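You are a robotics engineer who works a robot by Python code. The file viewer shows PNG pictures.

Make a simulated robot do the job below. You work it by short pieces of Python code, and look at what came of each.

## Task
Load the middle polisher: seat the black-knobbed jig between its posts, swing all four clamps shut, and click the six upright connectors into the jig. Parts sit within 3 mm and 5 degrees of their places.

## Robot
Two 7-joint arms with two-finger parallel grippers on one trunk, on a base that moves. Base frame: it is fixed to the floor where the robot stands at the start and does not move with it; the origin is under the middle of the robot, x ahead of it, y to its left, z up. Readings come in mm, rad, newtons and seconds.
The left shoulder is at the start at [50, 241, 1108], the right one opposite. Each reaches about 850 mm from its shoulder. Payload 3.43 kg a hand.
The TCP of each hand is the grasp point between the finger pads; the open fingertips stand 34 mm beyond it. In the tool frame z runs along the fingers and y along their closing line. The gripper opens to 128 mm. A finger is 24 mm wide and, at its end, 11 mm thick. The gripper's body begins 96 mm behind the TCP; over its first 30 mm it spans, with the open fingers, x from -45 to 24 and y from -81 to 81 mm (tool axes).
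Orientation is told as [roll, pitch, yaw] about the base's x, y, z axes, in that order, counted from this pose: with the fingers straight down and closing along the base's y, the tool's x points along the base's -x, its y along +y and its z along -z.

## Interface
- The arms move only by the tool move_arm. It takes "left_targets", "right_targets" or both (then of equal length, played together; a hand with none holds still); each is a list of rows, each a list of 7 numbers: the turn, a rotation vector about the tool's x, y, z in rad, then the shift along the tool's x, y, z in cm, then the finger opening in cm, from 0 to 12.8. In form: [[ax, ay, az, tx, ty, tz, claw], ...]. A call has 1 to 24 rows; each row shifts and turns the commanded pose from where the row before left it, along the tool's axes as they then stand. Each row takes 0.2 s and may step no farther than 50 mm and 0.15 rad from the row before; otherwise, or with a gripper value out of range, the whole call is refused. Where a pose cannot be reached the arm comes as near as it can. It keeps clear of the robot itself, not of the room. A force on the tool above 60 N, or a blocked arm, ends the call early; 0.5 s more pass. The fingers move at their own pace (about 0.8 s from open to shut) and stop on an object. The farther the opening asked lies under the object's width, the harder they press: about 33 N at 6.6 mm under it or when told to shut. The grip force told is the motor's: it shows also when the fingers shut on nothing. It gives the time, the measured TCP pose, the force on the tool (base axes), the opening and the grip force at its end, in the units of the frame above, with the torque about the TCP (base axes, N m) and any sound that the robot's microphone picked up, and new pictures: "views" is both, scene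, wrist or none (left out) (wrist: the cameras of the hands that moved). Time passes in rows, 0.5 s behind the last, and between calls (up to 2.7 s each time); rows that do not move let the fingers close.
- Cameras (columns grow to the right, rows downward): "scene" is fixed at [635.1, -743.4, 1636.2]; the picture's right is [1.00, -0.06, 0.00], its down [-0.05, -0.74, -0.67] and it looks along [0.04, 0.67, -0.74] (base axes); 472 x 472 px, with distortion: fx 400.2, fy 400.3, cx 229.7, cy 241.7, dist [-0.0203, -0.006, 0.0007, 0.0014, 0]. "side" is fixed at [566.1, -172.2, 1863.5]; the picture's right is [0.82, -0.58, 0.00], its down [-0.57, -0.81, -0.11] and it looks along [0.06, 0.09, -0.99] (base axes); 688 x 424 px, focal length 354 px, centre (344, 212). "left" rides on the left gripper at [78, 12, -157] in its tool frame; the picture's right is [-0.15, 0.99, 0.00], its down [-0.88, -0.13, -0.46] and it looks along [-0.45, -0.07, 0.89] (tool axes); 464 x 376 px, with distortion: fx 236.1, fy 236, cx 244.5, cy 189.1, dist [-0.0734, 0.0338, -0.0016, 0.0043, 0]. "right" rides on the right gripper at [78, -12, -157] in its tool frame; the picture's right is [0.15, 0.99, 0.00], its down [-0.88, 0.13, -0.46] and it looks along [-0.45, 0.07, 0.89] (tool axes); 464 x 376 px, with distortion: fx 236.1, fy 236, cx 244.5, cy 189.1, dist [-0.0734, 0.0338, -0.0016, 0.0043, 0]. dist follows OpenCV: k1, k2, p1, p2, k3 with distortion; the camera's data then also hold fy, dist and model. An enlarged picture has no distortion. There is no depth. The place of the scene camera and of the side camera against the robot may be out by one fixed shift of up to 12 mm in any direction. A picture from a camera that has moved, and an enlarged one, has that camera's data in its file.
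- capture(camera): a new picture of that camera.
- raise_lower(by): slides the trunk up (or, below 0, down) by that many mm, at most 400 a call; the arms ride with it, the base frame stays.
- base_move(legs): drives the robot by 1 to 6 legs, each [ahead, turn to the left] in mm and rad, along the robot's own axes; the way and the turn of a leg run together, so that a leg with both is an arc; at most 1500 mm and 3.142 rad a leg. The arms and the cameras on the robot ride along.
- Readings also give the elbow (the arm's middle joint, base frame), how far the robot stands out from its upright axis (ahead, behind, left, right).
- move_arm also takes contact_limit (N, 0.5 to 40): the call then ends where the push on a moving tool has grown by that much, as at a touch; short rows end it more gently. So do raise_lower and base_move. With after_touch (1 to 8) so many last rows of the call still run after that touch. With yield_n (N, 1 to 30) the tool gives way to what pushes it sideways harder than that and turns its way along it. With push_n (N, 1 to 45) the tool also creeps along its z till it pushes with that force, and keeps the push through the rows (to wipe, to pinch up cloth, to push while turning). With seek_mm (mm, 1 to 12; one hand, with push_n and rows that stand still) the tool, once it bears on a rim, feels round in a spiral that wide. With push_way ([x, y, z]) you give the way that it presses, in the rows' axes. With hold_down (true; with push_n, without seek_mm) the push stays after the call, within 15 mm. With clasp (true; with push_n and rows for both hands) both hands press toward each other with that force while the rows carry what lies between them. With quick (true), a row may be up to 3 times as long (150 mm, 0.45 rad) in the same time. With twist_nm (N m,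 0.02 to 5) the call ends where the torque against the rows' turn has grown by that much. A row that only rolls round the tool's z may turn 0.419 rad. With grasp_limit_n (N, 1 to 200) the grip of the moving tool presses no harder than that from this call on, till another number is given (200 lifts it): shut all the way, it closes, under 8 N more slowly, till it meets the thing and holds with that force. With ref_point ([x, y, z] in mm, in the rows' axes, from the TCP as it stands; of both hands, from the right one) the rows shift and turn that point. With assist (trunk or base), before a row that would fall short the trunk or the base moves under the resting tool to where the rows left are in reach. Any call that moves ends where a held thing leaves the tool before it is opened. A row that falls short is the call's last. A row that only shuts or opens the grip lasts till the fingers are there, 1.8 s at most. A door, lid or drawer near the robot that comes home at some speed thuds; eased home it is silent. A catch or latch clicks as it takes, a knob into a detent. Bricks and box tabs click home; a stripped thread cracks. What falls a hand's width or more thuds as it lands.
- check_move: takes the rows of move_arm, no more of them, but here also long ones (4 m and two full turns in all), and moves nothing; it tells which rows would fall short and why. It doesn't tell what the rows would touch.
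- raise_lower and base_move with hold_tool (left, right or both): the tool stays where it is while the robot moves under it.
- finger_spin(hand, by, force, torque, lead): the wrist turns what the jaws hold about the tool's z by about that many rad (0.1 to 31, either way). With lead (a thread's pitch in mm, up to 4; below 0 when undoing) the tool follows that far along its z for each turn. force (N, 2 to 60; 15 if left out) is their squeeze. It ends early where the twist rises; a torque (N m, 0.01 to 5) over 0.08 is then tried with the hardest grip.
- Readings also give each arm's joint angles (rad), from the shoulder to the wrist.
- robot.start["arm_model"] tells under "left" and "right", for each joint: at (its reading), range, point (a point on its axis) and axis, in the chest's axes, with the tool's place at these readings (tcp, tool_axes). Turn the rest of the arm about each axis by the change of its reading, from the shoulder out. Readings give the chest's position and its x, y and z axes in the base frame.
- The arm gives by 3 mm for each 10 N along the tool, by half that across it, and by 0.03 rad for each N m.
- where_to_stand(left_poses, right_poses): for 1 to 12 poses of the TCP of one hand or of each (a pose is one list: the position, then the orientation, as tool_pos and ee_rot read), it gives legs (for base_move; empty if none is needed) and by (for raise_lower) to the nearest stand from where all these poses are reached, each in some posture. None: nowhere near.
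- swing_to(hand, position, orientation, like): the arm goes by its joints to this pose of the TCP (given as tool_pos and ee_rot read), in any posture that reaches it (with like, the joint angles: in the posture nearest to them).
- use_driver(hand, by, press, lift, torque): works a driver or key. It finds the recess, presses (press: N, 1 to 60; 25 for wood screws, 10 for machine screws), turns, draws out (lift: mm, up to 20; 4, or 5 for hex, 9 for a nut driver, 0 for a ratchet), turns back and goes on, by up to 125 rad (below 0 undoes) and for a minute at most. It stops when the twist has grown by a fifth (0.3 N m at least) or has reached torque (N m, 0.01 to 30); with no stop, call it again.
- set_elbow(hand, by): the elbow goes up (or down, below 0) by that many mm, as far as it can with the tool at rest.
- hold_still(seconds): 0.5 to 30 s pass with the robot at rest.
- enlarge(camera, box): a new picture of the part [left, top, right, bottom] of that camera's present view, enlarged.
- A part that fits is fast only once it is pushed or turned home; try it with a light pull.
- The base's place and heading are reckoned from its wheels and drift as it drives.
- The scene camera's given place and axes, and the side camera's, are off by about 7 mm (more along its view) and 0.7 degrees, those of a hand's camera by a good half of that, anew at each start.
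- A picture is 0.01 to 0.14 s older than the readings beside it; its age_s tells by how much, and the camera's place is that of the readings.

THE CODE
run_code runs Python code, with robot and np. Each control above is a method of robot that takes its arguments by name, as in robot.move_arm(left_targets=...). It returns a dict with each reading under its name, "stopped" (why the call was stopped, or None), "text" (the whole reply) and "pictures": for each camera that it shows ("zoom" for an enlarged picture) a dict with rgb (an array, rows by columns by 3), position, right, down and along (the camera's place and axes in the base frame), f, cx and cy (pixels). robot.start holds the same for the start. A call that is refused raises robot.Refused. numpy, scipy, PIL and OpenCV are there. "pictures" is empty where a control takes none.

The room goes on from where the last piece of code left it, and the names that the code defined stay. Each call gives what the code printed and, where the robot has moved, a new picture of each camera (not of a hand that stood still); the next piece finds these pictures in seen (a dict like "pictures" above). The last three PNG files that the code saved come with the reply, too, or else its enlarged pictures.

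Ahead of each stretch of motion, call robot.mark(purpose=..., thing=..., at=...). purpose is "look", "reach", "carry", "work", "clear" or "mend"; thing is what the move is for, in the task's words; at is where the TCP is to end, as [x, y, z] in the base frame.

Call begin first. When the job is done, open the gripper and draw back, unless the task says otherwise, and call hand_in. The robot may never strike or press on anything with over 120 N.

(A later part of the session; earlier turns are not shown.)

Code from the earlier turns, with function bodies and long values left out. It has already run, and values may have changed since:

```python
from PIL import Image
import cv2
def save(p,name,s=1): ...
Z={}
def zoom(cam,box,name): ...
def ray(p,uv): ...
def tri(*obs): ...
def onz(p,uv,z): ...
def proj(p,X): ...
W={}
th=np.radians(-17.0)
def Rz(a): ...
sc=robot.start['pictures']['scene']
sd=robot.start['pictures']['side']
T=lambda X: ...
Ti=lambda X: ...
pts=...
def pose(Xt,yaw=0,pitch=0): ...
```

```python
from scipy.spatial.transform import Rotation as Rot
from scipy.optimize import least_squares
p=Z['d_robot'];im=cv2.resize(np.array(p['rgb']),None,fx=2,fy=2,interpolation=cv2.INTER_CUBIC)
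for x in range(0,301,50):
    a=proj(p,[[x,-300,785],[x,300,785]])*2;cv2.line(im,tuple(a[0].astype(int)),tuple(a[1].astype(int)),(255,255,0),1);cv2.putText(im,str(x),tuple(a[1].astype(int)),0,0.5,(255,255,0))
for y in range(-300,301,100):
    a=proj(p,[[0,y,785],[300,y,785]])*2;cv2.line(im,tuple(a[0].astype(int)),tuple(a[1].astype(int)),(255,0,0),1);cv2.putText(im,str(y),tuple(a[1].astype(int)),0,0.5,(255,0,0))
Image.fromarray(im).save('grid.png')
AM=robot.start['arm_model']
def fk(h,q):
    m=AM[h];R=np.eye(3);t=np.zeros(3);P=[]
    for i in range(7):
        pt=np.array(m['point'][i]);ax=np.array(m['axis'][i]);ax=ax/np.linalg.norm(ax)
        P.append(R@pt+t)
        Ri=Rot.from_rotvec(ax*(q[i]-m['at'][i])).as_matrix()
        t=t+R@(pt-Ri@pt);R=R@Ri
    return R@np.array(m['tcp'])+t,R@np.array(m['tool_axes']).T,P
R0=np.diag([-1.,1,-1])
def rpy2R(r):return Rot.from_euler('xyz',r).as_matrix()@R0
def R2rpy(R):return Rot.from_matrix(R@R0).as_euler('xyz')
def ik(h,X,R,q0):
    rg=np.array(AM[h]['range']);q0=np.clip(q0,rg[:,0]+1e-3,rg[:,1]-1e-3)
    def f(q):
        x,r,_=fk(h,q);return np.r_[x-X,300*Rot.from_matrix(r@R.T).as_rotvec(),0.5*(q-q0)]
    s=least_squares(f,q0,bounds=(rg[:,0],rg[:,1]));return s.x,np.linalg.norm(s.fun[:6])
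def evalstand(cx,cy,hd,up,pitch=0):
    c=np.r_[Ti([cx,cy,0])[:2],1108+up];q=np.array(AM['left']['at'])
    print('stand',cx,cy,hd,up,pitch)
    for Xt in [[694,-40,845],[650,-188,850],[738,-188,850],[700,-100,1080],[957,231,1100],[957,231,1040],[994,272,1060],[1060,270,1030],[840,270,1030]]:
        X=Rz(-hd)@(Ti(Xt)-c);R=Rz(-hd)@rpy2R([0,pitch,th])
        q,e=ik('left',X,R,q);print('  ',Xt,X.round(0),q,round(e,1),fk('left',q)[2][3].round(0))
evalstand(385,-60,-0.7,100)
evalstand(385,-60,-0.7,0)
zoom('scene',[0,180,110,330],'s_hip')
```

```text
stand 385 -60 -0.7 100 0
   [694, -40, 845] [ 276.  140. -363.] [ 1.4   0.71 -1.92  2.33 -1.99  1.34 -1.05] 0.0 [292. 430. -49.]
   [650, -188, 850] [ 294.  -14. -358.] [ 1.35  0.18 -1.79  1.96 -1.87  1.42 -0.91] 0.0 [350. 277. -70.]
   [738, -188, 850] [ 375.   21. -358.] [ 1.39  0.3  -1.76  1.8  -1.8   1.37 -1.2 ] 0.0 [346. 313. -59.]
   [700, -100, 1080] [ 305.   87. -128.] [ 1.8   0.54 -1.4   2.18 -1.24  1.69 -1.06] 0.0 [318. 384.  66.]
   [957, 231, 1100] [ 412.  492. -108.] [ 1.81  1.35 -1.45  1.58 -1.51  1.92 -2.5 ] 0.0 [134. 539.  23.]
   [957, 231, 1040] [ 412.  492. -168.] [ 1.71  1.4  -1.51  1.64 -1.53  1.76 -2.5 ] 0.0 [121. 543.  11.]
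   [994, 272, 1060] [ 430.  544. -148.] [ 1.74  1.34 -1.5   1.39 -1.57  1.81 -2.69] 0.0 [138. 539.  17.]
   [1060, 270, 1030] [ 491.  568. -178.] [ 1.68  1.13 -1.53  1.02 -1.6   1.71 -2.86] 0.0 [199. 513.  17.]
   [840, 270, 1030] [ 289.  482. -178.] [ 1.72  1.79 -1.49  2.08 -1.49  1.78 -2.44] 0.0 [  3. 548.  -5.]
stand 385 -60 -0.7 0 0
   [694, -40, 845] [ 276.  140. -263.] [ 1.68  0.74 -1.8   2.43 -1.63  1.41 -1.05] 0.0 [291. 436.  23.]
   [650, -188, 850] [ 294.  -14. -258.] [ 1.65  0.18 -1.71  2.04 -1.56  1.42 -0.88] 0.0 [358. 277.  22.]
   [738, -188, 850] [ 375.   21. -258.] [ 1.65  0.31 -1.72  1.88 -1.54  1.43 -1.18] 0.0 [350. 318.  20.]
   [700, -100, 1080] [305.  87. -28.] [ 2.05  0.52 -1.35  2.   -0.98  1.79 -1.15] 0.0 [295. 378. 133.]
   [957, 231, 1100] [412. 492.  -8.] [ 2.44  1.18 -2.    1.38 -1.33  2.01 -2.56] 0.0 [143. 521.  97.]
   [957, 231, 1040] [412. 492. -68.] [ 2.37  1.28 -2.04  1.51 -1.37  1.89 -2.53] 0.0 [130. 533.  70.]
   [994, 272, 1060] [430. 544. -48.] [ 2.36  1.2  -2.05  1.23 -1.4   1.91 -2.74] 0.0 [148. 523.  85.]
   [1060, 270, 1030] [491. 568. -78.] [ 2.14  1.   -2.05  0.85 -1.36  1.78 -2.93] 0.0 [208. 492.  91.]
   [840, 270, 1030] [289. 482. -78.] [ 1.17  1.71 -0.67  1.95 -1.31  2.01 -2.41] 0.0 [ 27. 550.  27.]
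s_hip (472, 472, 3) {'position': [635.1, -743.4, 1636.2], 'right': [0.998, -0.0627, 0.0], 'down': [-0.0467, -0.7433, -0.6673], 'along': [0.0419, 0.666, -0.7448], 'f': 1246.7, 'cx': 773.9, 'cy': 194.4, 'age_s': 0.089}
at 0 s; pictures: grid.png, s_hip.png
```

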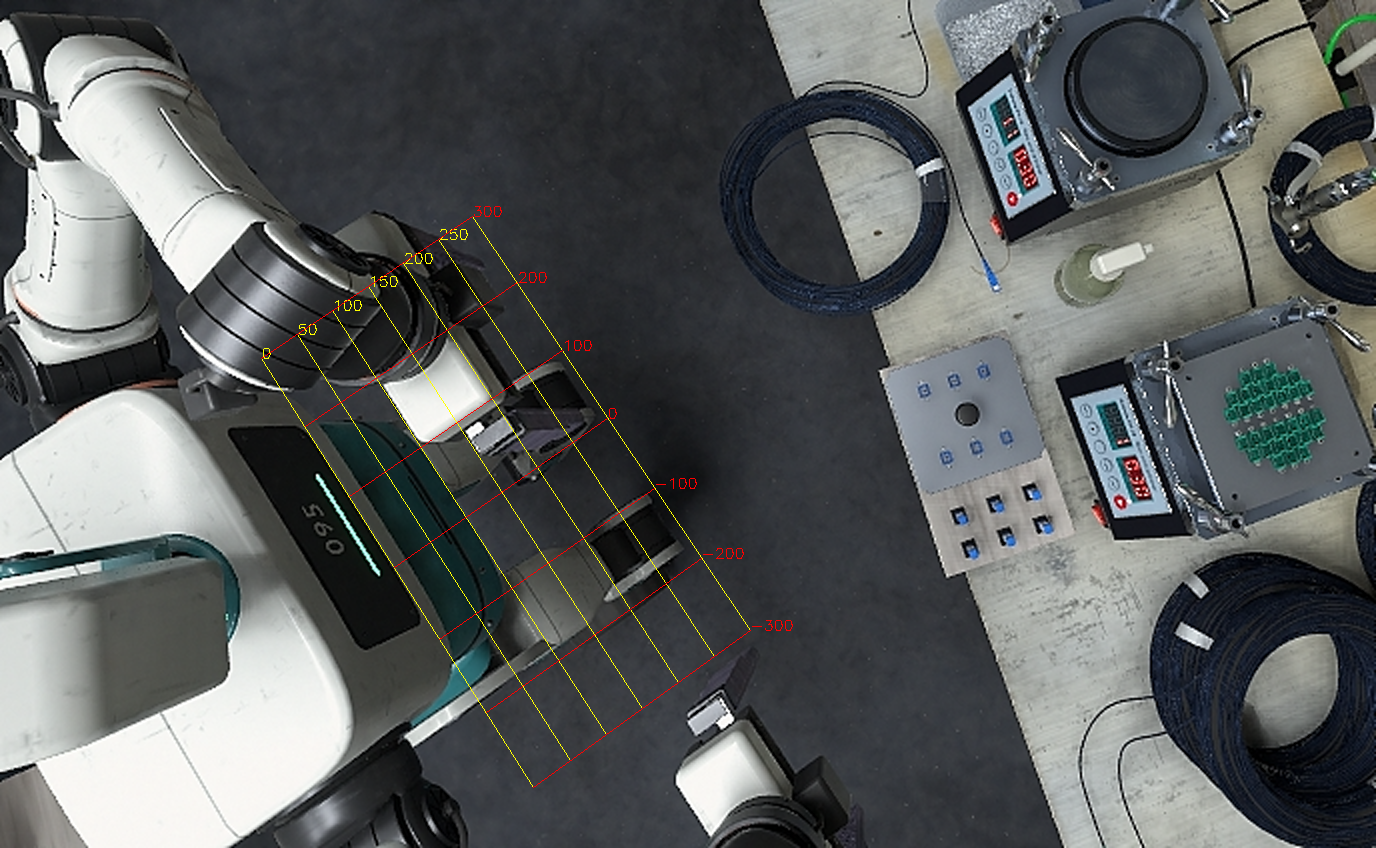

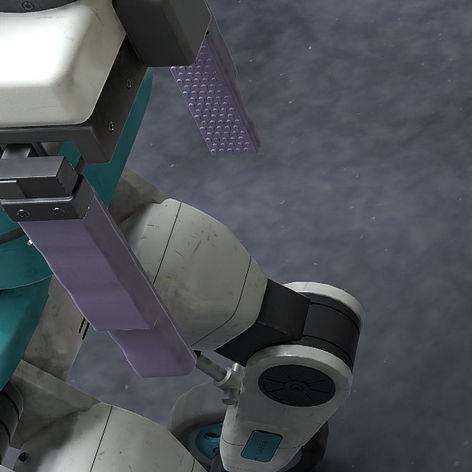

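```python
evalstand(385,-60,-0.6,100)
evalstand(385,-40,-0.5,100)
evalstand(375,-30,-0.55,100)
```

```text
stand 385 -60 -0.6 100 0
   [694, -40, 845] [ 289.  111. -363.] [ 1.42  0.6  -1.91  2.25 -1.95  1.33 -1.12] 0.0 [313. 400. -47.]
   [650, -188, 850] [ 291.  -43. -358.] [ 1.37  0.08 -1.8   1.88 -1.84  1.41 -0.99] 0.0 [353. 246. -67.]
   [738, -188, 850] [ 375.  -17. -358.] [ 1.39  0.18 -1.77  1.7  -1.78  1.37 -1.28] 0.0 [353. 276. -58.]
   [700, -100, 1080] [ 313.   56. -128.] [ 1.79  0.43 -1.4   2.1  -1.27  1.69 -1.14] 0.0 [332. 353.  67.]
   [957, 231, 1100] [ 459.  449. -108.] [ 1.81  1.18 -1.48  1.49 -1.5   1.89 -2.52] 0.0 [183. 520.  34.]
   [957, 231, 1040] [ 459.  449. -168.] [ 1.7   1.22 -1.52  1.55 -1.53  1.74 -2.51] 0.0 [173. 526.  17.]
   [994, 272, 1060] [ 482.  499. -148.] [ 1.74  1.16 -1.52  1.29 -1.56  1.78 -2.7 ] 0.0 [189. 518.  24.]
   [1060, 270, 1030] [ 546.  517. -178.] [ 1.68  0.93 -1.55  0.87 -1.59  1.69 -2.9 ] 0.0 [250. 478.  22.]
   [840, 270, 1030] [ 336.  451. -178.] [ 1.71  1.61 -1.51  2.02 -1.49  1.75 -2.42] 0.0 [ 58. 552.   2.]
stand 385 -40 -0.5 100 0
   [694, -40, 845] [ 303.   62. -363.] [ 1.44  0.42 -1.9   2.12 -1.88  1.31 -1.18] 0.0 [338. 349. -43.]
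   [650, -188, 850] [ 289.  -91. -358.] [ 1.39 -0.08 -1.81  1.72 -1.79  1.38 -1.09] 0.0 [351. 197. -61.]
   [738, -188, 850] [ 376.  -74. -358.] [ 1.4  -0.01 -1.78  1.52 -1.73  1.36 -1.37] 0.0 [355. 219. -56.]
   [700, -100, 1080] [ 321.    5. -128.] [ 1.79  0.26 -1.42  1.95 -1.29  1.68 -1.22] 0.0 [347. 302.  69.]
   [957, 231, 1100] [ 506.  381. -108.] [ 1.8   0.97 -1.5   1.39 -1.49  1.85 -2.5 ] 0.0 [236. 486.  44.]
   [957, 231, 1040] [ 506.  381. -168.] [ 1.69  1.01 -1.53  1.46 -1.52  1.72 -2.48] 0.0 [230. 493.  23.]
   [994, 272, 1060] [ 533.  429. -148.] [ 1.73  0.95 -1.54  1.2  -1.54  1.76 -2.69] 0.0 [243. 482.  32.]
   [1060, 270, 1030] [ 599.  440. -178.] [ 1.67  0.69 -1.56  0.7  -1.58  1.68 -2.93] 0.0 [300. 424.  26.]
   [840, 270, 1030] [ 383.  395. -178.] [ 1.71  1.39 -1.53  1.97 -1.48  1.72 -2.35] 0.0 [125. 542.  11.]
stand 375 -30 -0.55 100 0
   [694, -40, 845] [ 311.   70. -363.] [ 1.45  0.45 -1.9   2.11 -1.87  1.3  -1.17] 0.0 [335. 358. -42.]
   [650, -188, 850] [ 306.  -84. -358.] [ 1.39 -0.05 -1.81  1.71 -1.78  1.37 -1.09] 0.0 [353. 206. -59.]
   [738, -188, 850] [ 391.  -62. -358.] [ 1.41  0.02 -1.78  1.51 -1.72  1.35 -1.37] 0.0 [356. 229. -55.]
   [700, -100, 1080] [ 332.   14. -128.] [ 1.8   0.29 -1.43  1.94 -1.29  1.68 -1.21] 0.0 [344. 312.  70.]
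   [957, 231, 1100] [ 498.  399. -108.] [ 1.81  1.01 -1.51  1.4  -1.49  1.85 -2.48] 0.0 [225. 494.  44.]
   [957, 231, 1040] [ 498.  399. -168.] [ 1.71  1.05 -1.55  1.47 -1.52  1.72 -2.47] 0.0 [219. 501.  23.]
   [994, 272, 1060] [ 524.  447. -148.] [ 1.74  1.   -1.55  1.21 -1.54  1.76 -2.67] 0.0 [231. 491.  32.]
   [1060, 270, 1030] [ 588.  462. -178.] [ 1.68  0.74 -1.57  0.73 -1.57  1.68 -2.91] 0.0 [290. 436.  26.]
   [840, 270, 1030] [ 375.  407. -178.] [ 1.72  1.43 -1.54  1.97 -1.48  1.73 -2.34] 0.0 [112. 545.  10.]
at 0 s; pictures: none, as the robot has not moved
```

```python
robot.mark(purpose="reach",thing="black-knobbed jig",at=[652,-241,842])
r=robot.raise_lower(by=100);print(r['text'])
```

```text
time_s: 1.8
left_tool_pos: [372.5, 18.2, 1317.8]
left_ee_rot: [-0.002, 0.0, 0.002]
left_contact_force: [-0.6, 0.1, -0.1]
left_moment: [0.03, -0.01, 0.02]
left_gripper_width: 128.2
left_finger_force: 0.0
left_joint angles: [2.295, 0.15, -1.415, 1.222, -0.929, 2.009, -1.862]
left_elbow: [279.3, 265.6, 1413.5]
right_tool_pos: [375.7, -344.0, 1279.2]
right_ee_rot: [0.001, -0.001, 0.0]
right_contact_force: [0.4, 0.3, 0.2]
right_moment: [-0.02, -0.01, -0.01]
right_gripper_width: 127.9
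right_finger_force: 0.1
right_joint angles: [-0.183, 2.358, 0.606, 1.578, -0.766, 1.813, -2.707]
right_elbow: [110.0, -450.4, 1431.2]
trunk travel left (down, up): [-380.0, 21.0]
robot x, y, heading: [-3.2, -2.2, 0.002]
stands out: [420.0, 280.0, 333.0, 525.0]
chest position: [0.5, 0.4, 1208.3]
chest axes: [[1.0, 0.0, -0.0002], [0.0, 1.0, 0.0001], [0.0002, -0.0001, 1.0]]
at 2 s; pictures: scene, right, left, side
```

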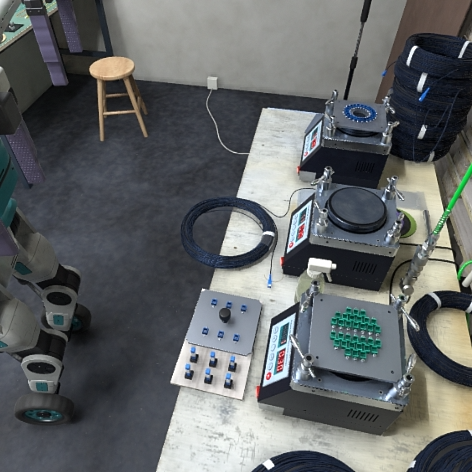

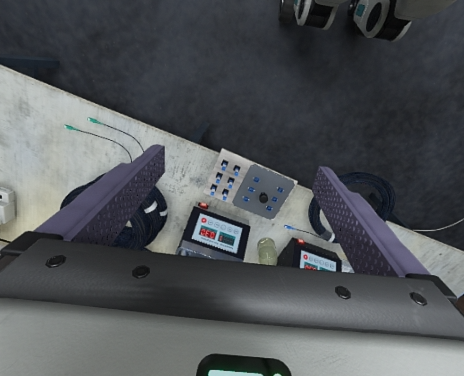

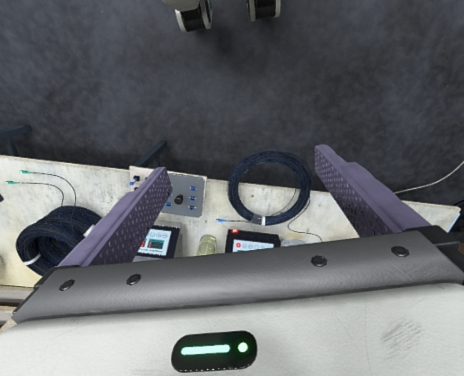

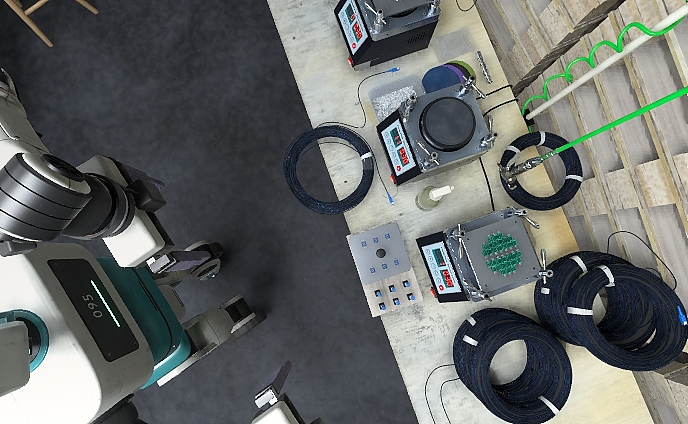

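```python
def zoomq(cam,box,name,sv=False):
    p=robot.enlarge(camera=cam,box=[int(round(b)) for b in box])['pictures']['zoom'];Z[name]=p
    if sv: save(p,name+'.png',sv)
    return p
zoomq('side',[365,262,425,322],'d_con',1)
r=robot.base_move(legs=[[211,-0.602],[188,0]]);print(r['text'])
```

```text
time_s: 5.3
left_tool_pos: [672.3, -368.6, 1317.8]
left_ee_rot: [0.0, 0.0, -0.6]
left_contact_force: [0.6, -1.0, -0.2]
left_moment: [-0.01, 0.01, -0.02]
left_gripper_width: 128.2
left_finger_force: 0.1
left_joint angles: [2.295, 0.148, -1.415, 1.218, -0.93, 2.009, -1.864]
left_elbow: [736.1, -109.9, 1414.3]
right_tool_pos: [470.2, -666.5, 1280.7]
right_ee_rot: [0.0, 0.001, -0.6]
right_contact_force: [0.0, 0.2, -0.8]
right_moment: [0.01, 0.01, -0.02]
right_gripper_width: 127.9
right_finger_force: 0.2
right_joint angles: [-0.183, 2.36, 0.606, 1.576, -0.766, 1.815, -2.709]
right_elbow: [186.8, -603.7, 1428.0]
trunk travel left (down, up): [-380.0, 21.0]
robot x, y, heading: [352.4, -176.4, -0.605]
stands out: [420.0, 280.0, 333.0, 525.0]
chest position: [354.4, -171.4, 1209.5]
chest axes: [[0.8247, -0.5655, -0.0004], [0.5655, 0.8247, 0.0], [0.0003, -0.0003, 1.0]]
at 5 s; pictures: scene, right, left, side, d_con.png
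```

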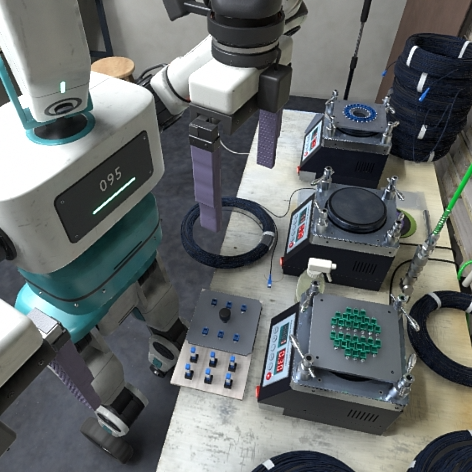

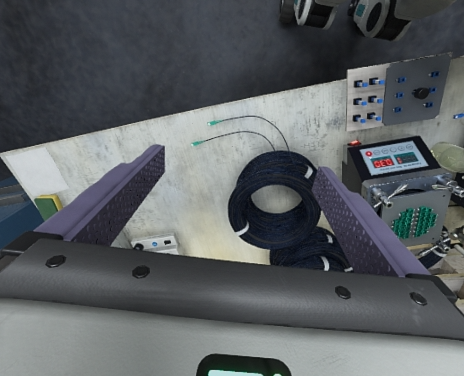

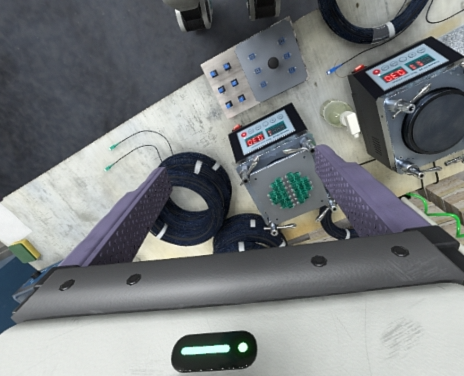

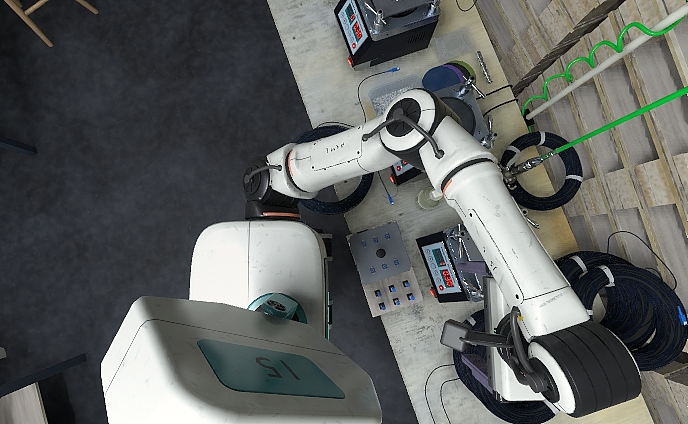

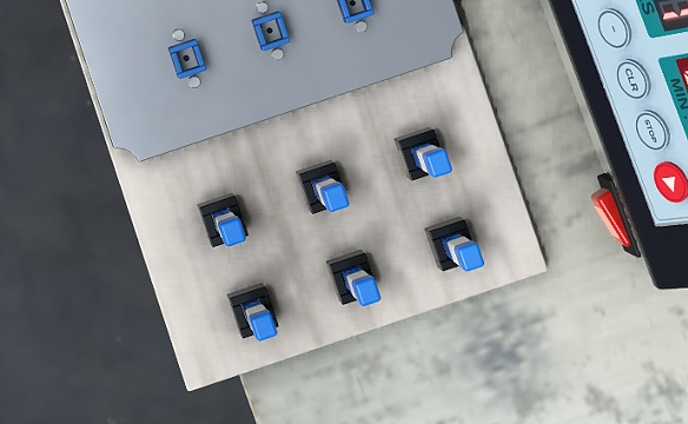

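```python
last=r
def cur(r=None):
    r=r or last
    return np.array(r['left_tool_pos'],float),rpy2R(r['left_ee_rot'])
def zq(cam,box,name,sv=False):
    p=zoomq(cam,box,name,sv);p['tcp'],p['R']=cur();p['cam']=cam;p['w']=last['left_gripper_width'];return p
for k in Z: Z[k]['cam']={'s':'scene','d':'side'}.get(k[0],'x')
zq('left',[195,10,315,120],'l0_jig',2)
zq('left',[365,55,464,185],'l0_pol',2)
zq('scene',[175,110,295,240],'s0_fing',2)
for k in ['l0_jig','l0_pol']: print({a:b for a,b in Z[k].items() if a!='rgb'})
for k in ['S1','S2','S3','S4','S5','S6','C1','C2','C3','C4','C5','C6','knob']: print(k,proj('l0_jig',W[k])*2)
for k in ['P1','P2','P3','P4']: print(k,proj('l0_pol',W[k])*2)
```

```text
{'position': array([ 615. , -315.1, 1475. ]), 'right': array([ 0.68,  0.73, -0.  ]), 'down': array([ 0.65, -0.6 ,  0.46]), 'along': array([ 0.33, -0.31, -0.89]), 'f': 776.1, 'cx': 199.0, 'cy': 608.3, 'age_s': 0.049, 'tcp': array([ 672.3, -368.6, 1317.8]), 'R': array([[-0.83,  0.56,  0.  ],
       [ 0.56,  0.83,  0.  ],
       [ 0.  ,  0.  , -1.  ]]), 'cam': 'left', 'w': 128.2}
{'position': array([ 615. , -315.1, 1475. ]), 'right': array([ 0.68,  0.73, -0.  ]), 'down': array([ 0.65, -0.6 ,  0.46]), 'along': array([ 0.33, -0.31, -0.89]), 'f': 669.3, 'cx': -260.4, 'cy': 391.1, 'age_s': 0.049, 'tcp': array([ 672.3, -368.6, 1317.8]), 'R': array([[-0.83,  0.56,  0.  ],
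       [ 0.56,  0.83,  0.  ],
       [ 0.  ,  0.  , -1.  ]]), 'cam': 'left', 'w': 128.2}
S1 [[676.84 193.44]]
S2 [[712.59 299.29]]
S3 [[746.65 401.35]]
S4 [[471.72 305.58]]
S5 [[511.81 406.96]]
S6 [[548.92 504.  ]]
C1 [[297.13 374.87]]
C2 [[350.01 495.06]]
C3 [[400.53 609.53]]
C4 [[200.83 427.72]]
C5 [[257.1  545.13]]
C6 [[309.3  656.59]]
knob [[617.1  353.11]]
P1 [[1052.05   61.35]]
P2 [[1032.32  528.31]]
P3 [[506.92 302.55]]
P4 [[560.72 707.55]]
at 5 s; pictures: l0_jig.png, l0_pol.png, s0_fing.png
```

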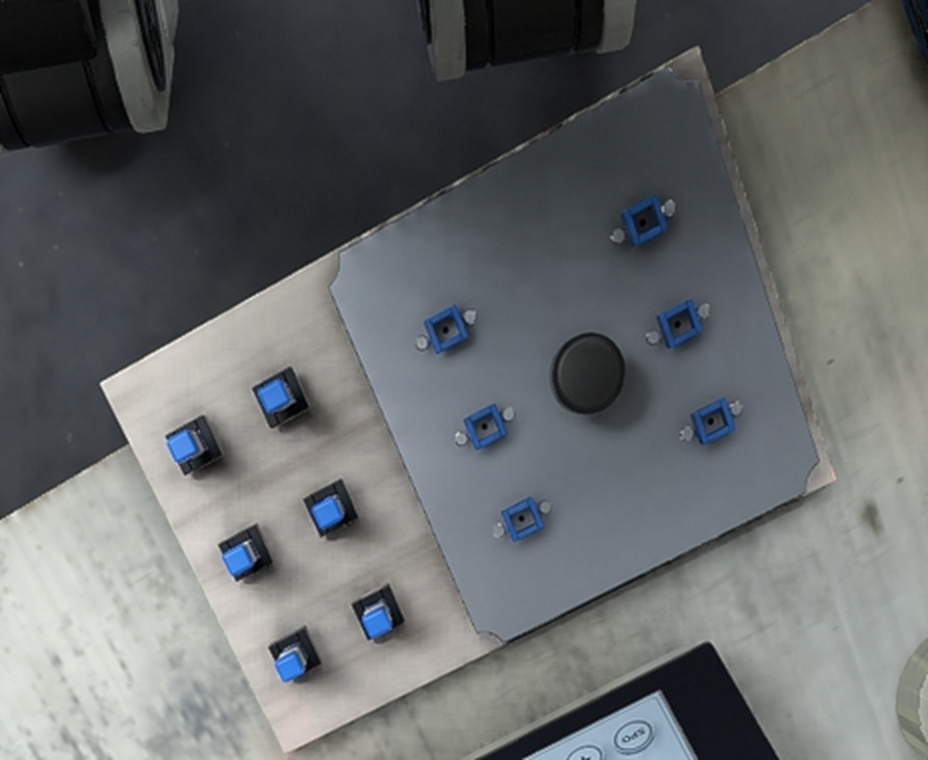

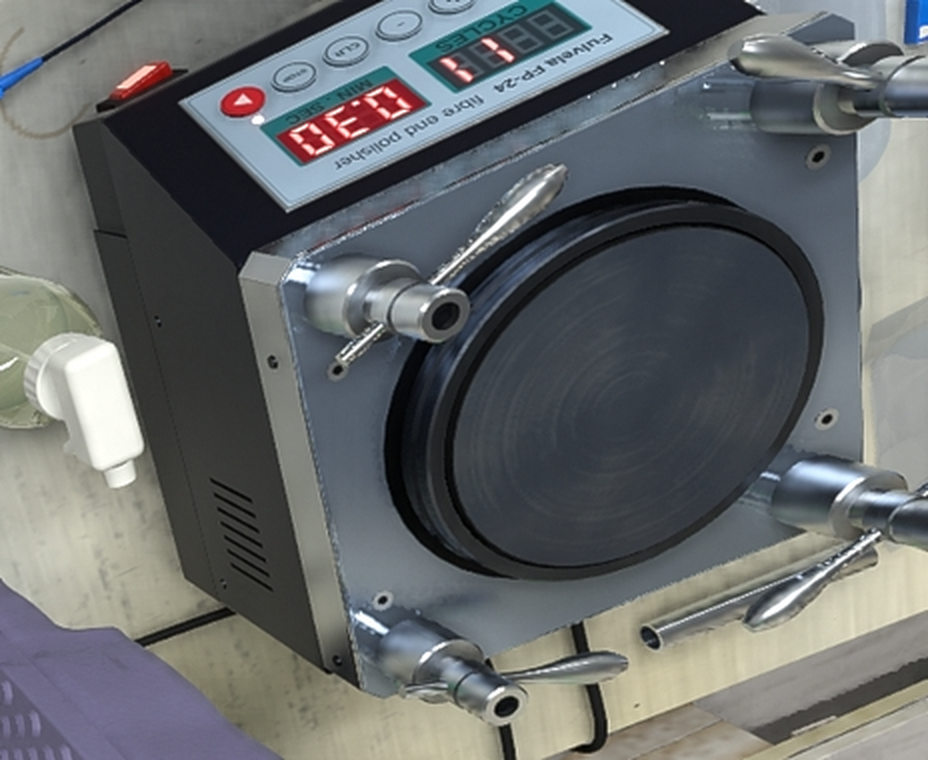

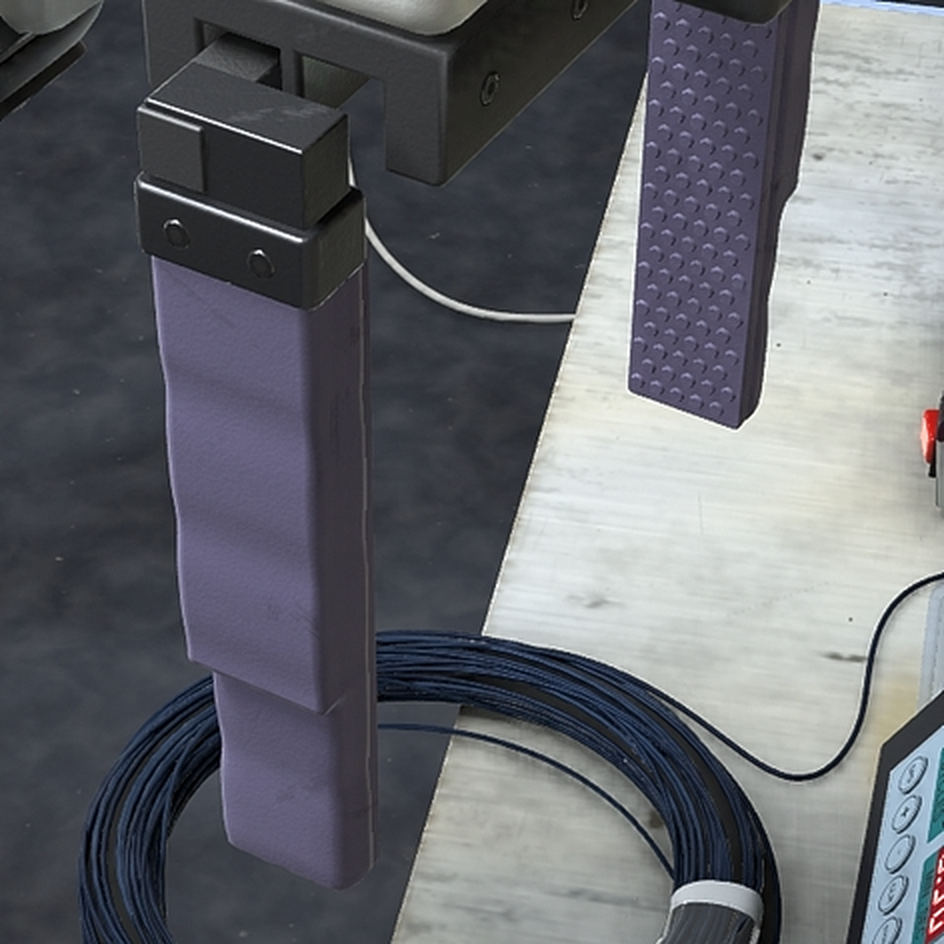

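```python
zq('left',[130,145,207,208],'l0_fa',2)
zq('left',[290,125,367,188],'l0_fb',2)
zq('left',[225,130,345,245],'l0_near',2)
X,R=cur()
for s,n in [(-1,'l0_fa'),(1,'l0_fb')]:
    for x in (12,-12):
        P=X+R@np.array([x,s*64.1,34]);print(s,x,proj(n,P)*2,proj('s0_fing',P)*2)
p=Z['l0_fa'];print(R.T@(p['position']-X),(R.T@np.array([p['right'],p['down'],p['along']]).T).T*100)
```

```text
-1 12 [[487.54 265.56]] [[256.76 903.47]]
-1 -12 [[575.87 548.17]] [[379.9  958.56]]
1 12 [[333.85 256.97]] [[622.75 482.25]]
1 -12 [[335.12 568.46]] [[734.82 523.61]]
[  77.5   11.8 -157.2] [[-14.48  98.94   0.08]
 [-88.1  -12.86 -45.55]
 [-45.05  -6.67  89.03]]
at 5 s; pictures: l0_fa.png, l0_fb.png, l0_near.png
```

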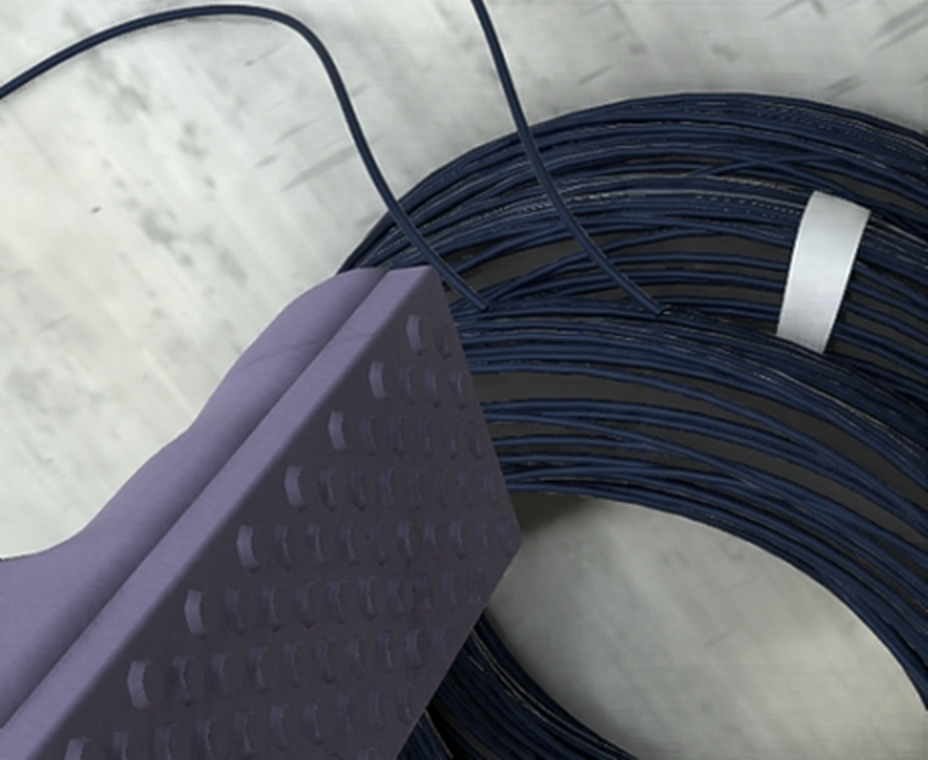

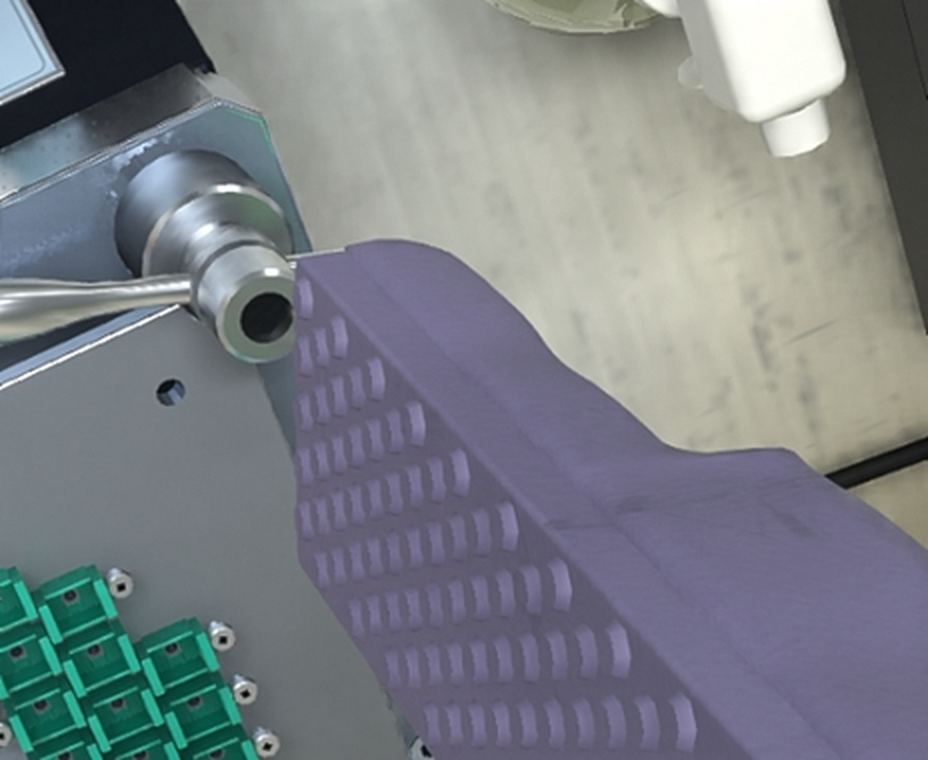

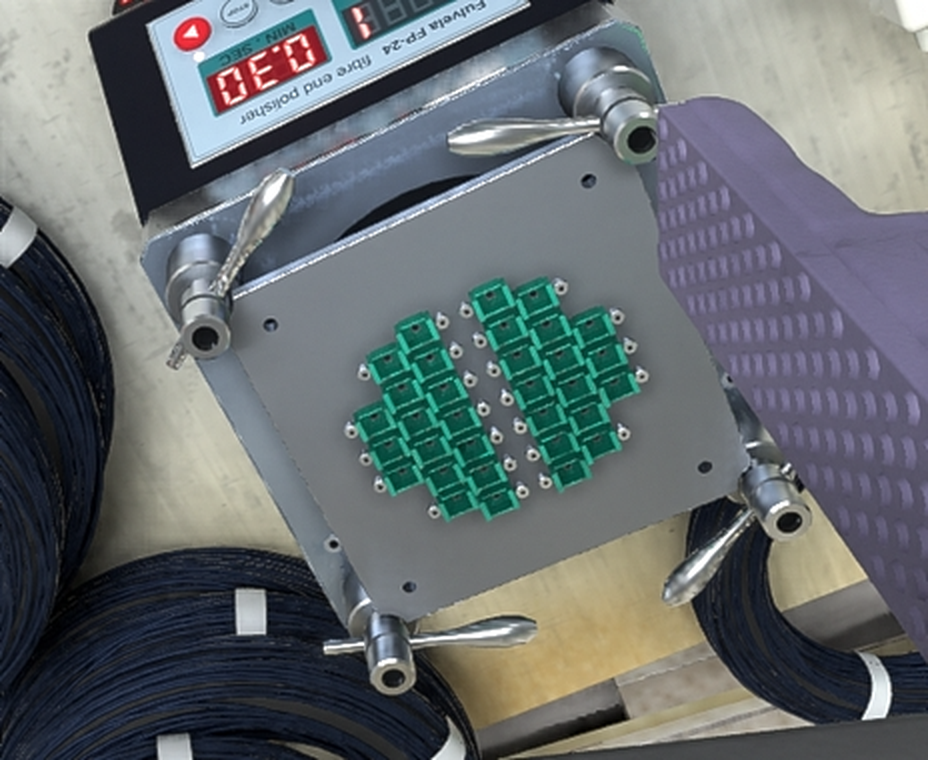

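```python
OBS=[]  # (point, picture, uv)
def add(pic,d,s=1):
    for k,uv in d.items(): OBS.append((k,pic,np.array(uv,float)/s))
add('d_p1',dict(P1=(327,106),scr1=(366,143),H1=(257,316)));add('d_p2',dict(P2=(342,86),scr2=(183,186),H2=(449,259)))
add('d_p34',dict(P3=(179,261),P4=(575,128),scr3=(212,296),scr4=(453,214),H3=(62,168),H4=(541,-2)))
add('s_postsL',dict(P1=(198,48),P3=(173,298),scr1=(239,157),scr3=(217,431),H1=(97,146),H3=(116,236)))
add('s_postsR',dict(P2=(250,42),P4=(269,290),scr2=(147,126),scr4=(154,392),H2=(297,168),H4=(289,236)))
add('d_jig2',dict(S1=(247.5,157),S2=(318.5,133.5),S3=(389.5,110),S4=(300,317),S5=(371.5,293.5),S6=(443,270),knob=(350,213)))
add('s_jig2',dict(S1=(173,105),S2=(259.5,122.5),S3=(347,140.5),S4=(119.5,275.5),S5=(210.5,295.5),S6=(303,315),knob=(235,172)))
add('s_con',dict(C1=(104,71),C2=(258,105),C3=(414,141),C4=(61.5,203),C5=(219.5,240),C6=(380,277)))
add('d_con',dict(C1=(233,232),C2=(334.5,198),C3=(437.5,164),C4=(264,327),C5=(367,292),C6=(470,258)))
add('d_pol_near',dict(N1=(198,144),N2=(426,63),N3=(287,374),N4=(518,290),n1=(218,162),n2=(392,100),n3=(284.5,333.5),n4=(460.5,270)))
add('s_pol_near',dict(N1=(99,42),N2=(381,90),N3=(77,284),N4=(402,349),n1=(119,97),n2=(337,136),n3=(104.5,282.5),n4=(348,330.5)))
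add('l0_jig',dict(S1=(645,220),S2=(680,322),S3=(713,420),S4=(445,328),S5=(485,425),S6=(521,519),knob=(588,373),C1=(272,396),C2=(325,512),C3=(375,623),C4=(180,446),C5=(235,559),C6=(288,667)),2)
add('l0_pol',dict(P3=(444,316),P4=(506,706),scr1=(818,156),scr2=(826,419),scr3=(337,370),scr4=(383,600),H1=(735,55),H3=(560,172),H4=(625,663),H2=(753,622)),2)
add('l0_near',dict(N1=(641,140),N2=(788,521),N3=(204,337),N4=(394,678),n1=(589,181),n2=(705,467),n3=(270,325),n4=(409,587)),2)
FOBS=[('l0_fa',(12,-1),(435,266)),('l0_fa',(-12,-1),(522,542)),('l0_fb',(12,1),(296,259)),('l0_fb',(-12,1),(299,565)),('s0_fing',(12,1),(628,390)),('s0_fing',(-12,1),(738,430))]
CAL={c:np.zeros(6) for c in ['scene','side','left']}
p=Z['l0_fa'];M_pos=np.array([77.7,11.8,-157.2])
def ortho(M):
    u,s,v=np.linalg.svd(M);return u@v
M_R=ortho(p['R'].T@np.array([p['right'],p['down'],p['along']]).T)
DP={}
def campose(p,cal=None,dp=None):
    cal=cal or CAL;c=cal[p['cam']]
    if p['cam']=='left':
        X,R=p['tcp'],p['R']
        d=(dp if dp is not None else DP).get(tuple(X))
        if d is not None: X=X+d[:3];R=Rot.from_rotvec(d[3:]).as_matrix()@R
        return X+R@(M_pos+c[:3]),R@Rot.from_rotvec(c[3:]).as_matrix()@M_R
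    return np.array(p['position'])+c[:3],Rot.from_rotvec(c[3:]).as_matrix()@np.array([p['right'],p['down'],p['along']]).T
def C(n):
    p=Z[n] if isinstance(n,str) else n;o,R=campose(p);q=dict(p);q.update(position=o,right=R[:,0],down=R[:,1],along=R[:,2]);return q
LEVEL=[['P1','P2','P3','P4','N1','N2','N3','N4'],['S1','S2','S3','S4','S5','S6'],['C1','C2','C3','C4','C5','C6'],['scr1','scr2','scr3','scr4']]
def BA(verbose=True):
    global CAL,DP,FG
    names=sorted({o[0] for o in OBS});names=[n for n in names if sum(o[0]==n for o in OBS)>1]
    obs=[o for o in OBS if o[0] in names]
    X0=np.array([tri(*[(C(o[1]),o[2]) for o in obs if o[0]==n])[0] for n in names])
    pics=sorted({o[1] for o in obs}|{o[0] for o in FOBS})
    keys=sorted({tuple(Z[n]['tcp']) for n in pics if Z[n]['cam']=='left'})
    grp={n:(np.array([names.index(o[0]) for o in obs if o[1]==n],int),np.array([o[2] for o in obs if o[1]==n]).reshape(-1,2)) for n in pics}
    def un(x):
        return dict(scene=x[:6],side=x[6:12],left=x[12:18]),x[18:21],{k:x[21+6*i:27+6*i] for i,k in enumerate(keys)},x[21+6*len(keys):].reshape(-1,3)
    def f(x,rep=False):
        cal,fg,dp,P=un(x);r=[];cp={n:campose(Z[n],cal,dp) for n in pics}
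        def pr(n,Q):
            o,R=cp[n];c=(Q-o)@R;p=Z[n];return np.array([p['cx'],p['cy']])+p['f']*c[:,:2]/c[:,2:]
        for n in pics:
            i,uv=grp[n]
            if len(i):
                e=pr(n,P[i])-uv;w=np.array([0.3 if names[j][0] in 'Hk' else 1 for j in i])[:,None];r.append((e*w).ravel()/0.7)
                if rep: print(n,np.abs(e).max().round(1),names[i[np.abs(e).max(1).argmax()]],end='; ')
        for n,(fx,s),uv in FOBS:
            p=Z[n];X,R=p['tcp'],p['R'];d=dp.get(tuple(X),np.zeros(6));X=X+d[:3];R=Rot.from_rotvec(d[3:]).as_matrix()@R
            Q=X+R@np.array([fx+np.sign(fx)*fg[0],s*(p['w']/2+fg[1]),34+fg[2]]);e=pr(n,Q[None])[0]-np.array(uv)/2;r.append(e/1.5)
            if rep: print('F',n,e.round(1),end='; ')
        for c in ['scene','side']: r+= [cal[c][:3]/15,cal[c][3:]/0.014]
        r+=[(cal['scene'][:3]-cal['side'][:3])/9,cal['left'][:3]/3,cal['left'][3:]/0.006,(fg-[0,0.5,0])/[0.5,0.5,0.4]]
        for k in keys: r+=[dp[k][:3]/0.7,dp[k][3:]/0.002]
        for L in LEVEL:
            z=P[[names.index(n) for n in L if n in names],2]
            if len(z):r.append((z-z.mean())/0.2)
        return np.concatenate(r)
    x0=np.r_[CAL['scene'],CAL['side'],CAL['left'],0,0.5,0,np.zeros(6*len(keys)),X0.ravel()]
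    s=least_squares(f,x0,x_scale='jac',loss='soft_l1',f_scale=2,max_nfev=40)
    CAL,FG,DP,P=un(s.x)
    for n,x in zip(names,P):W[n]=x
    if verbose:
        f(s.x,True);print()
        for c in CAL: print(c,CAL[c][:3],np.degrees(CAL[c][3:]))
        print('fg',FG)
        for k in keys: print(np.array(k),DP[k][:3],np.degrees(DP[k][3:]))
        for n in names: print(n,T(W[n]),end='; ')
        print()
BA()
def mkrows(X,R,w,poses):
    rows=[]
    for Xn,Rn,wn in poses:
        rows.append([*Rot.from_matrix(R.T@Rn).as_rotvec(),*(R.T@(Xn-X)/10),wn/10]);X,R=Xn,Rn
    return [[float(v) for v in r] for r in rows]
from scipy.ndimage import gaussian_filter1d
def path(X,R,w,way,Rn,wn,step=38,blend=25,nmin=2,rot=(0,1),grip=(0,1)):
    P=np.array([X]+list(way),float);s=np.r_[0,np.cumsum(np.linalg.norm(np.diff(P,axis=0),axis=1)+1e-6)];L=s[-1]
    u=np.linspace(0,L,801);D=np.stack([np.interp(u,s,P[:,i]) for i in range(3)],1)
    if len(P)>2:
        E=np.r_[2*D[0]-D[:0:-1],D,2*D[-1]-D[-2::-1]];D=gaussian_filter1d(E,max(blend/L*800,1e-3),axis=0)[800:1601]
    rv=Rot.from_matrix(R.T@Rn).as_rotvec()
    n=int(min(24,max(nmin,np.ceil(1.25*L/step),np.ceil(1.25*np.linalg.norm(rv)/(rot[1]-rot[0])/0.13))))
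    t=np.arange(1,n+1)/n;a=0.2
    e=np.where(t<a,t*t/(2*a),np.where(t>1-a,1-a-(1-t)**2/(2*a),t-a/2))/(1-a)
    fr=lambda k,ab:float(np.clip((k-ab[0])/(ab[1]-ab[0]),0,1))
    return [(np.array([np.interp(k*L,u,D[:,i]) for i in range(3)]),R@Rot.from_rotvec(rv*fr(k,rot)).as_matrix(),w+(wn-w)*fr(k,grip)) for k in e]
def Ryaw(deg,pitch=0): return rpy2R([0,np.radians(pitch),th+np.radians(deg)])
X,R=cur();k=T(W['knob'])
rows=mkrows(X,R,128,path(X,R,128,[Ti([k[0],k[1],k[2]+90])],Ryaw(0),70,step=45))
print(len(rows),robot.check_move(left_targets=rows)['text'])
```

```text
d_con 0.7 C1; d_jig2 0.4 S6; d_p1 0.8 H1; d_p2 1.3 H2; d_p34 0.8 H3; d_pol_near 0.4 N4; l0_jig 0.7 C5; l0_near 0.9 N4; l0_pol 2.8 H1; s_con 0.5 C2; s_jig2 0.5 S1; s_pol_near 0.5 N2; s_postsL 0.8 scr1; s_postsR 1.9 H2; F l0_fa [-0.4 -0.2]; F l0_fa [0.5 0.4]; F l0_fb [0.3 0.1]; F l0_fb [-0.3 -0.3]; F s0_fing [0.1 0.2]; F s0_fing [-0.1  0. ]; 
scene [ -2.05 -10.11  -8.91] [-0.4  -0.14  0.01]
side [-1.04 -4.3  -8.59] [-0.14 -0.27  0.18]
left [-0.34  2.67  0.58] [-0.09 -0.18 -0.19]
fg [-0.26  0.51 -0.02]
[ 672.3 -368.6 1317.8] [0.01 0.03 0.04] [-0.   -0.02 -0.  ]
C1 [ 654.89 -158.03  808.79]; C2 [ 699.55 -157.87  808.77]; C3 [ 744.5  -158.09  808.76]; C4 [ 654.84 -198.1   808.76]; C5 [ 699.65 -198.08  808.71]; C6 [ 744.5  -198.08  808.75]; H1 [848.18 259.84 973.41]; H2 [1069.45  255.99  973.15]; H3 [861.04 203.5  974.95]; H4 [1064.98  210.5   973.87]; N1 [884.28 -56.26 995.12]; N2 [1047.13  -52.65  995.14]; N3 [ 887.49 -213.96  995.11]; N4 [1050.37 -210.51  995.11]; P1 [882.94 308.5  995.1 ]; P2 [1045.65  310.15  995.14]; P3 [884.88 150.43 995.16]; P4 [1047.88  152.64  995.07]; S1 [661.84  -4.57 775.3 ]; S2 [699.58  -4.46 775.29]; S3 [737.45  -4.45 775.27]; S4 [661.62 -88.14 775.28]; S5 [699.4  -88.16 775.26]; S6 [737.32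 -88.19 775.3 ]; knob [699.34 -46.08 801.66]; n1 [902.36 -73.57 967.65]; n2 [1030.15  -70.94  967.81]; n3 [ 904.83 -195.49  967.47]; n4 [1032.71 -192.81  967.85]; scr1 [911.55 315.14 934.27]; scr2 [1017.35  316.45  934.29]; scr3 [913.65 143.52 934.33]; scr4 [1019.64  145.23  934.27]; 
13 every row is in reach
at 5 s; pictures: scene, side
```

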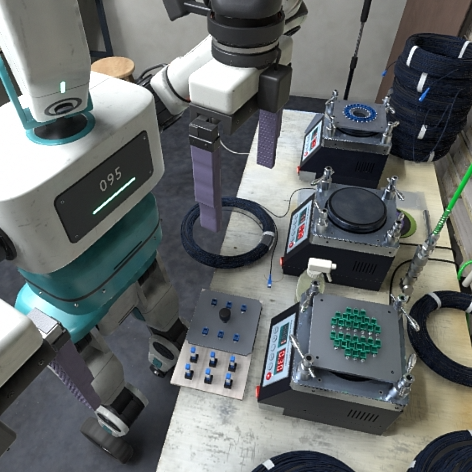

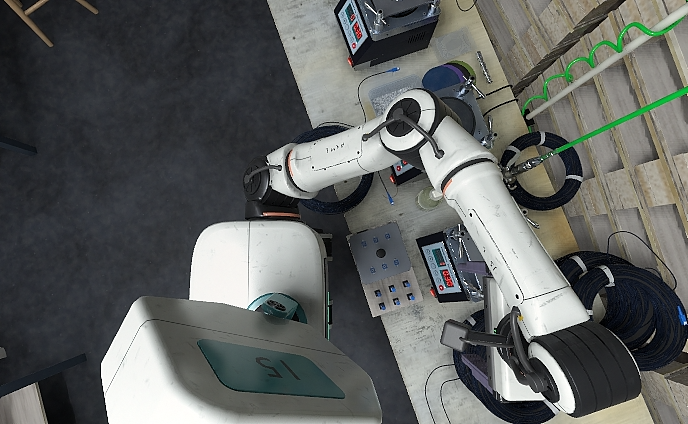

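```python
CMD=dict(w=128.)
def show(r):
    X,R=cur(r);e=np.degrees(r['left_ee_rot'])
    print('t',r['time_s'],'T',T(X),'rpy',np.round([e[0],e[1],e[2]+17],2),'F',T(r['left_contact_force']).round(1),'M',T(r['left_moment']),'w',r['left_gripper_width'],'g',r['left_finger_force'],'stop',r['stopped'],'chest',r['chest position'])
    known=set(robot.start.keys())
    ex={k:v for k,v in r.items() if k not in known and not k.startswith('right')}
    if ex:print('   ',ex)
def run(rows,**kw):
    global last
    kw.setdefault('views','none')
    last=robot.move_arm(left_targets=rows,**kw);CMD['w']=rows[-1][6]*10;show(last);return last
def go(wayT,Rn,wn=None,pk={},extra=[],**kw):
    X,R=cur();wn=CMD['w'] if wn is None else wn
    ps=path(X,R,CMD['w'],[Ti(x) for x in wayT],Rn,wn,**pk)
    print('aim',np.array(wayT[-1]),len(ps))
    return run(mkrows(X,R,0,ps)+extra,**kw)
robot.mark(purpose="reach",thing="black-knobbed jig",at=[float(v) for v in W['knob']+[0,0,12]])
go([[k[0],k[1],k[2]+85]],Ryaw(0),60,dict(step=42))
zq('left',[140,70,340,235],'l1_jig',2)
zq('left',[30,90,190,220],'l1_con',2)
zq('scene',[170,240,290,360],'s1',2)
```

```text
aim [699.34 -46.08 886.66] 14
t 8.5 T [698.22 -45.86 888.1 ] rpy [-0.06 -0.06 -0.02] F [ 0.1 -0.2 -0.3] M [-0.01  0.01 -0.02] w 61.0 g 0.0 stop None chest [354.5, -171.4, 1209.8]
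    {"left joints allow a turn about the tool's z of": [1.92, -4.014]}
at 9 s; pictures: scene, left, side, l1_jig.png, l1_con.png, s1.png
```

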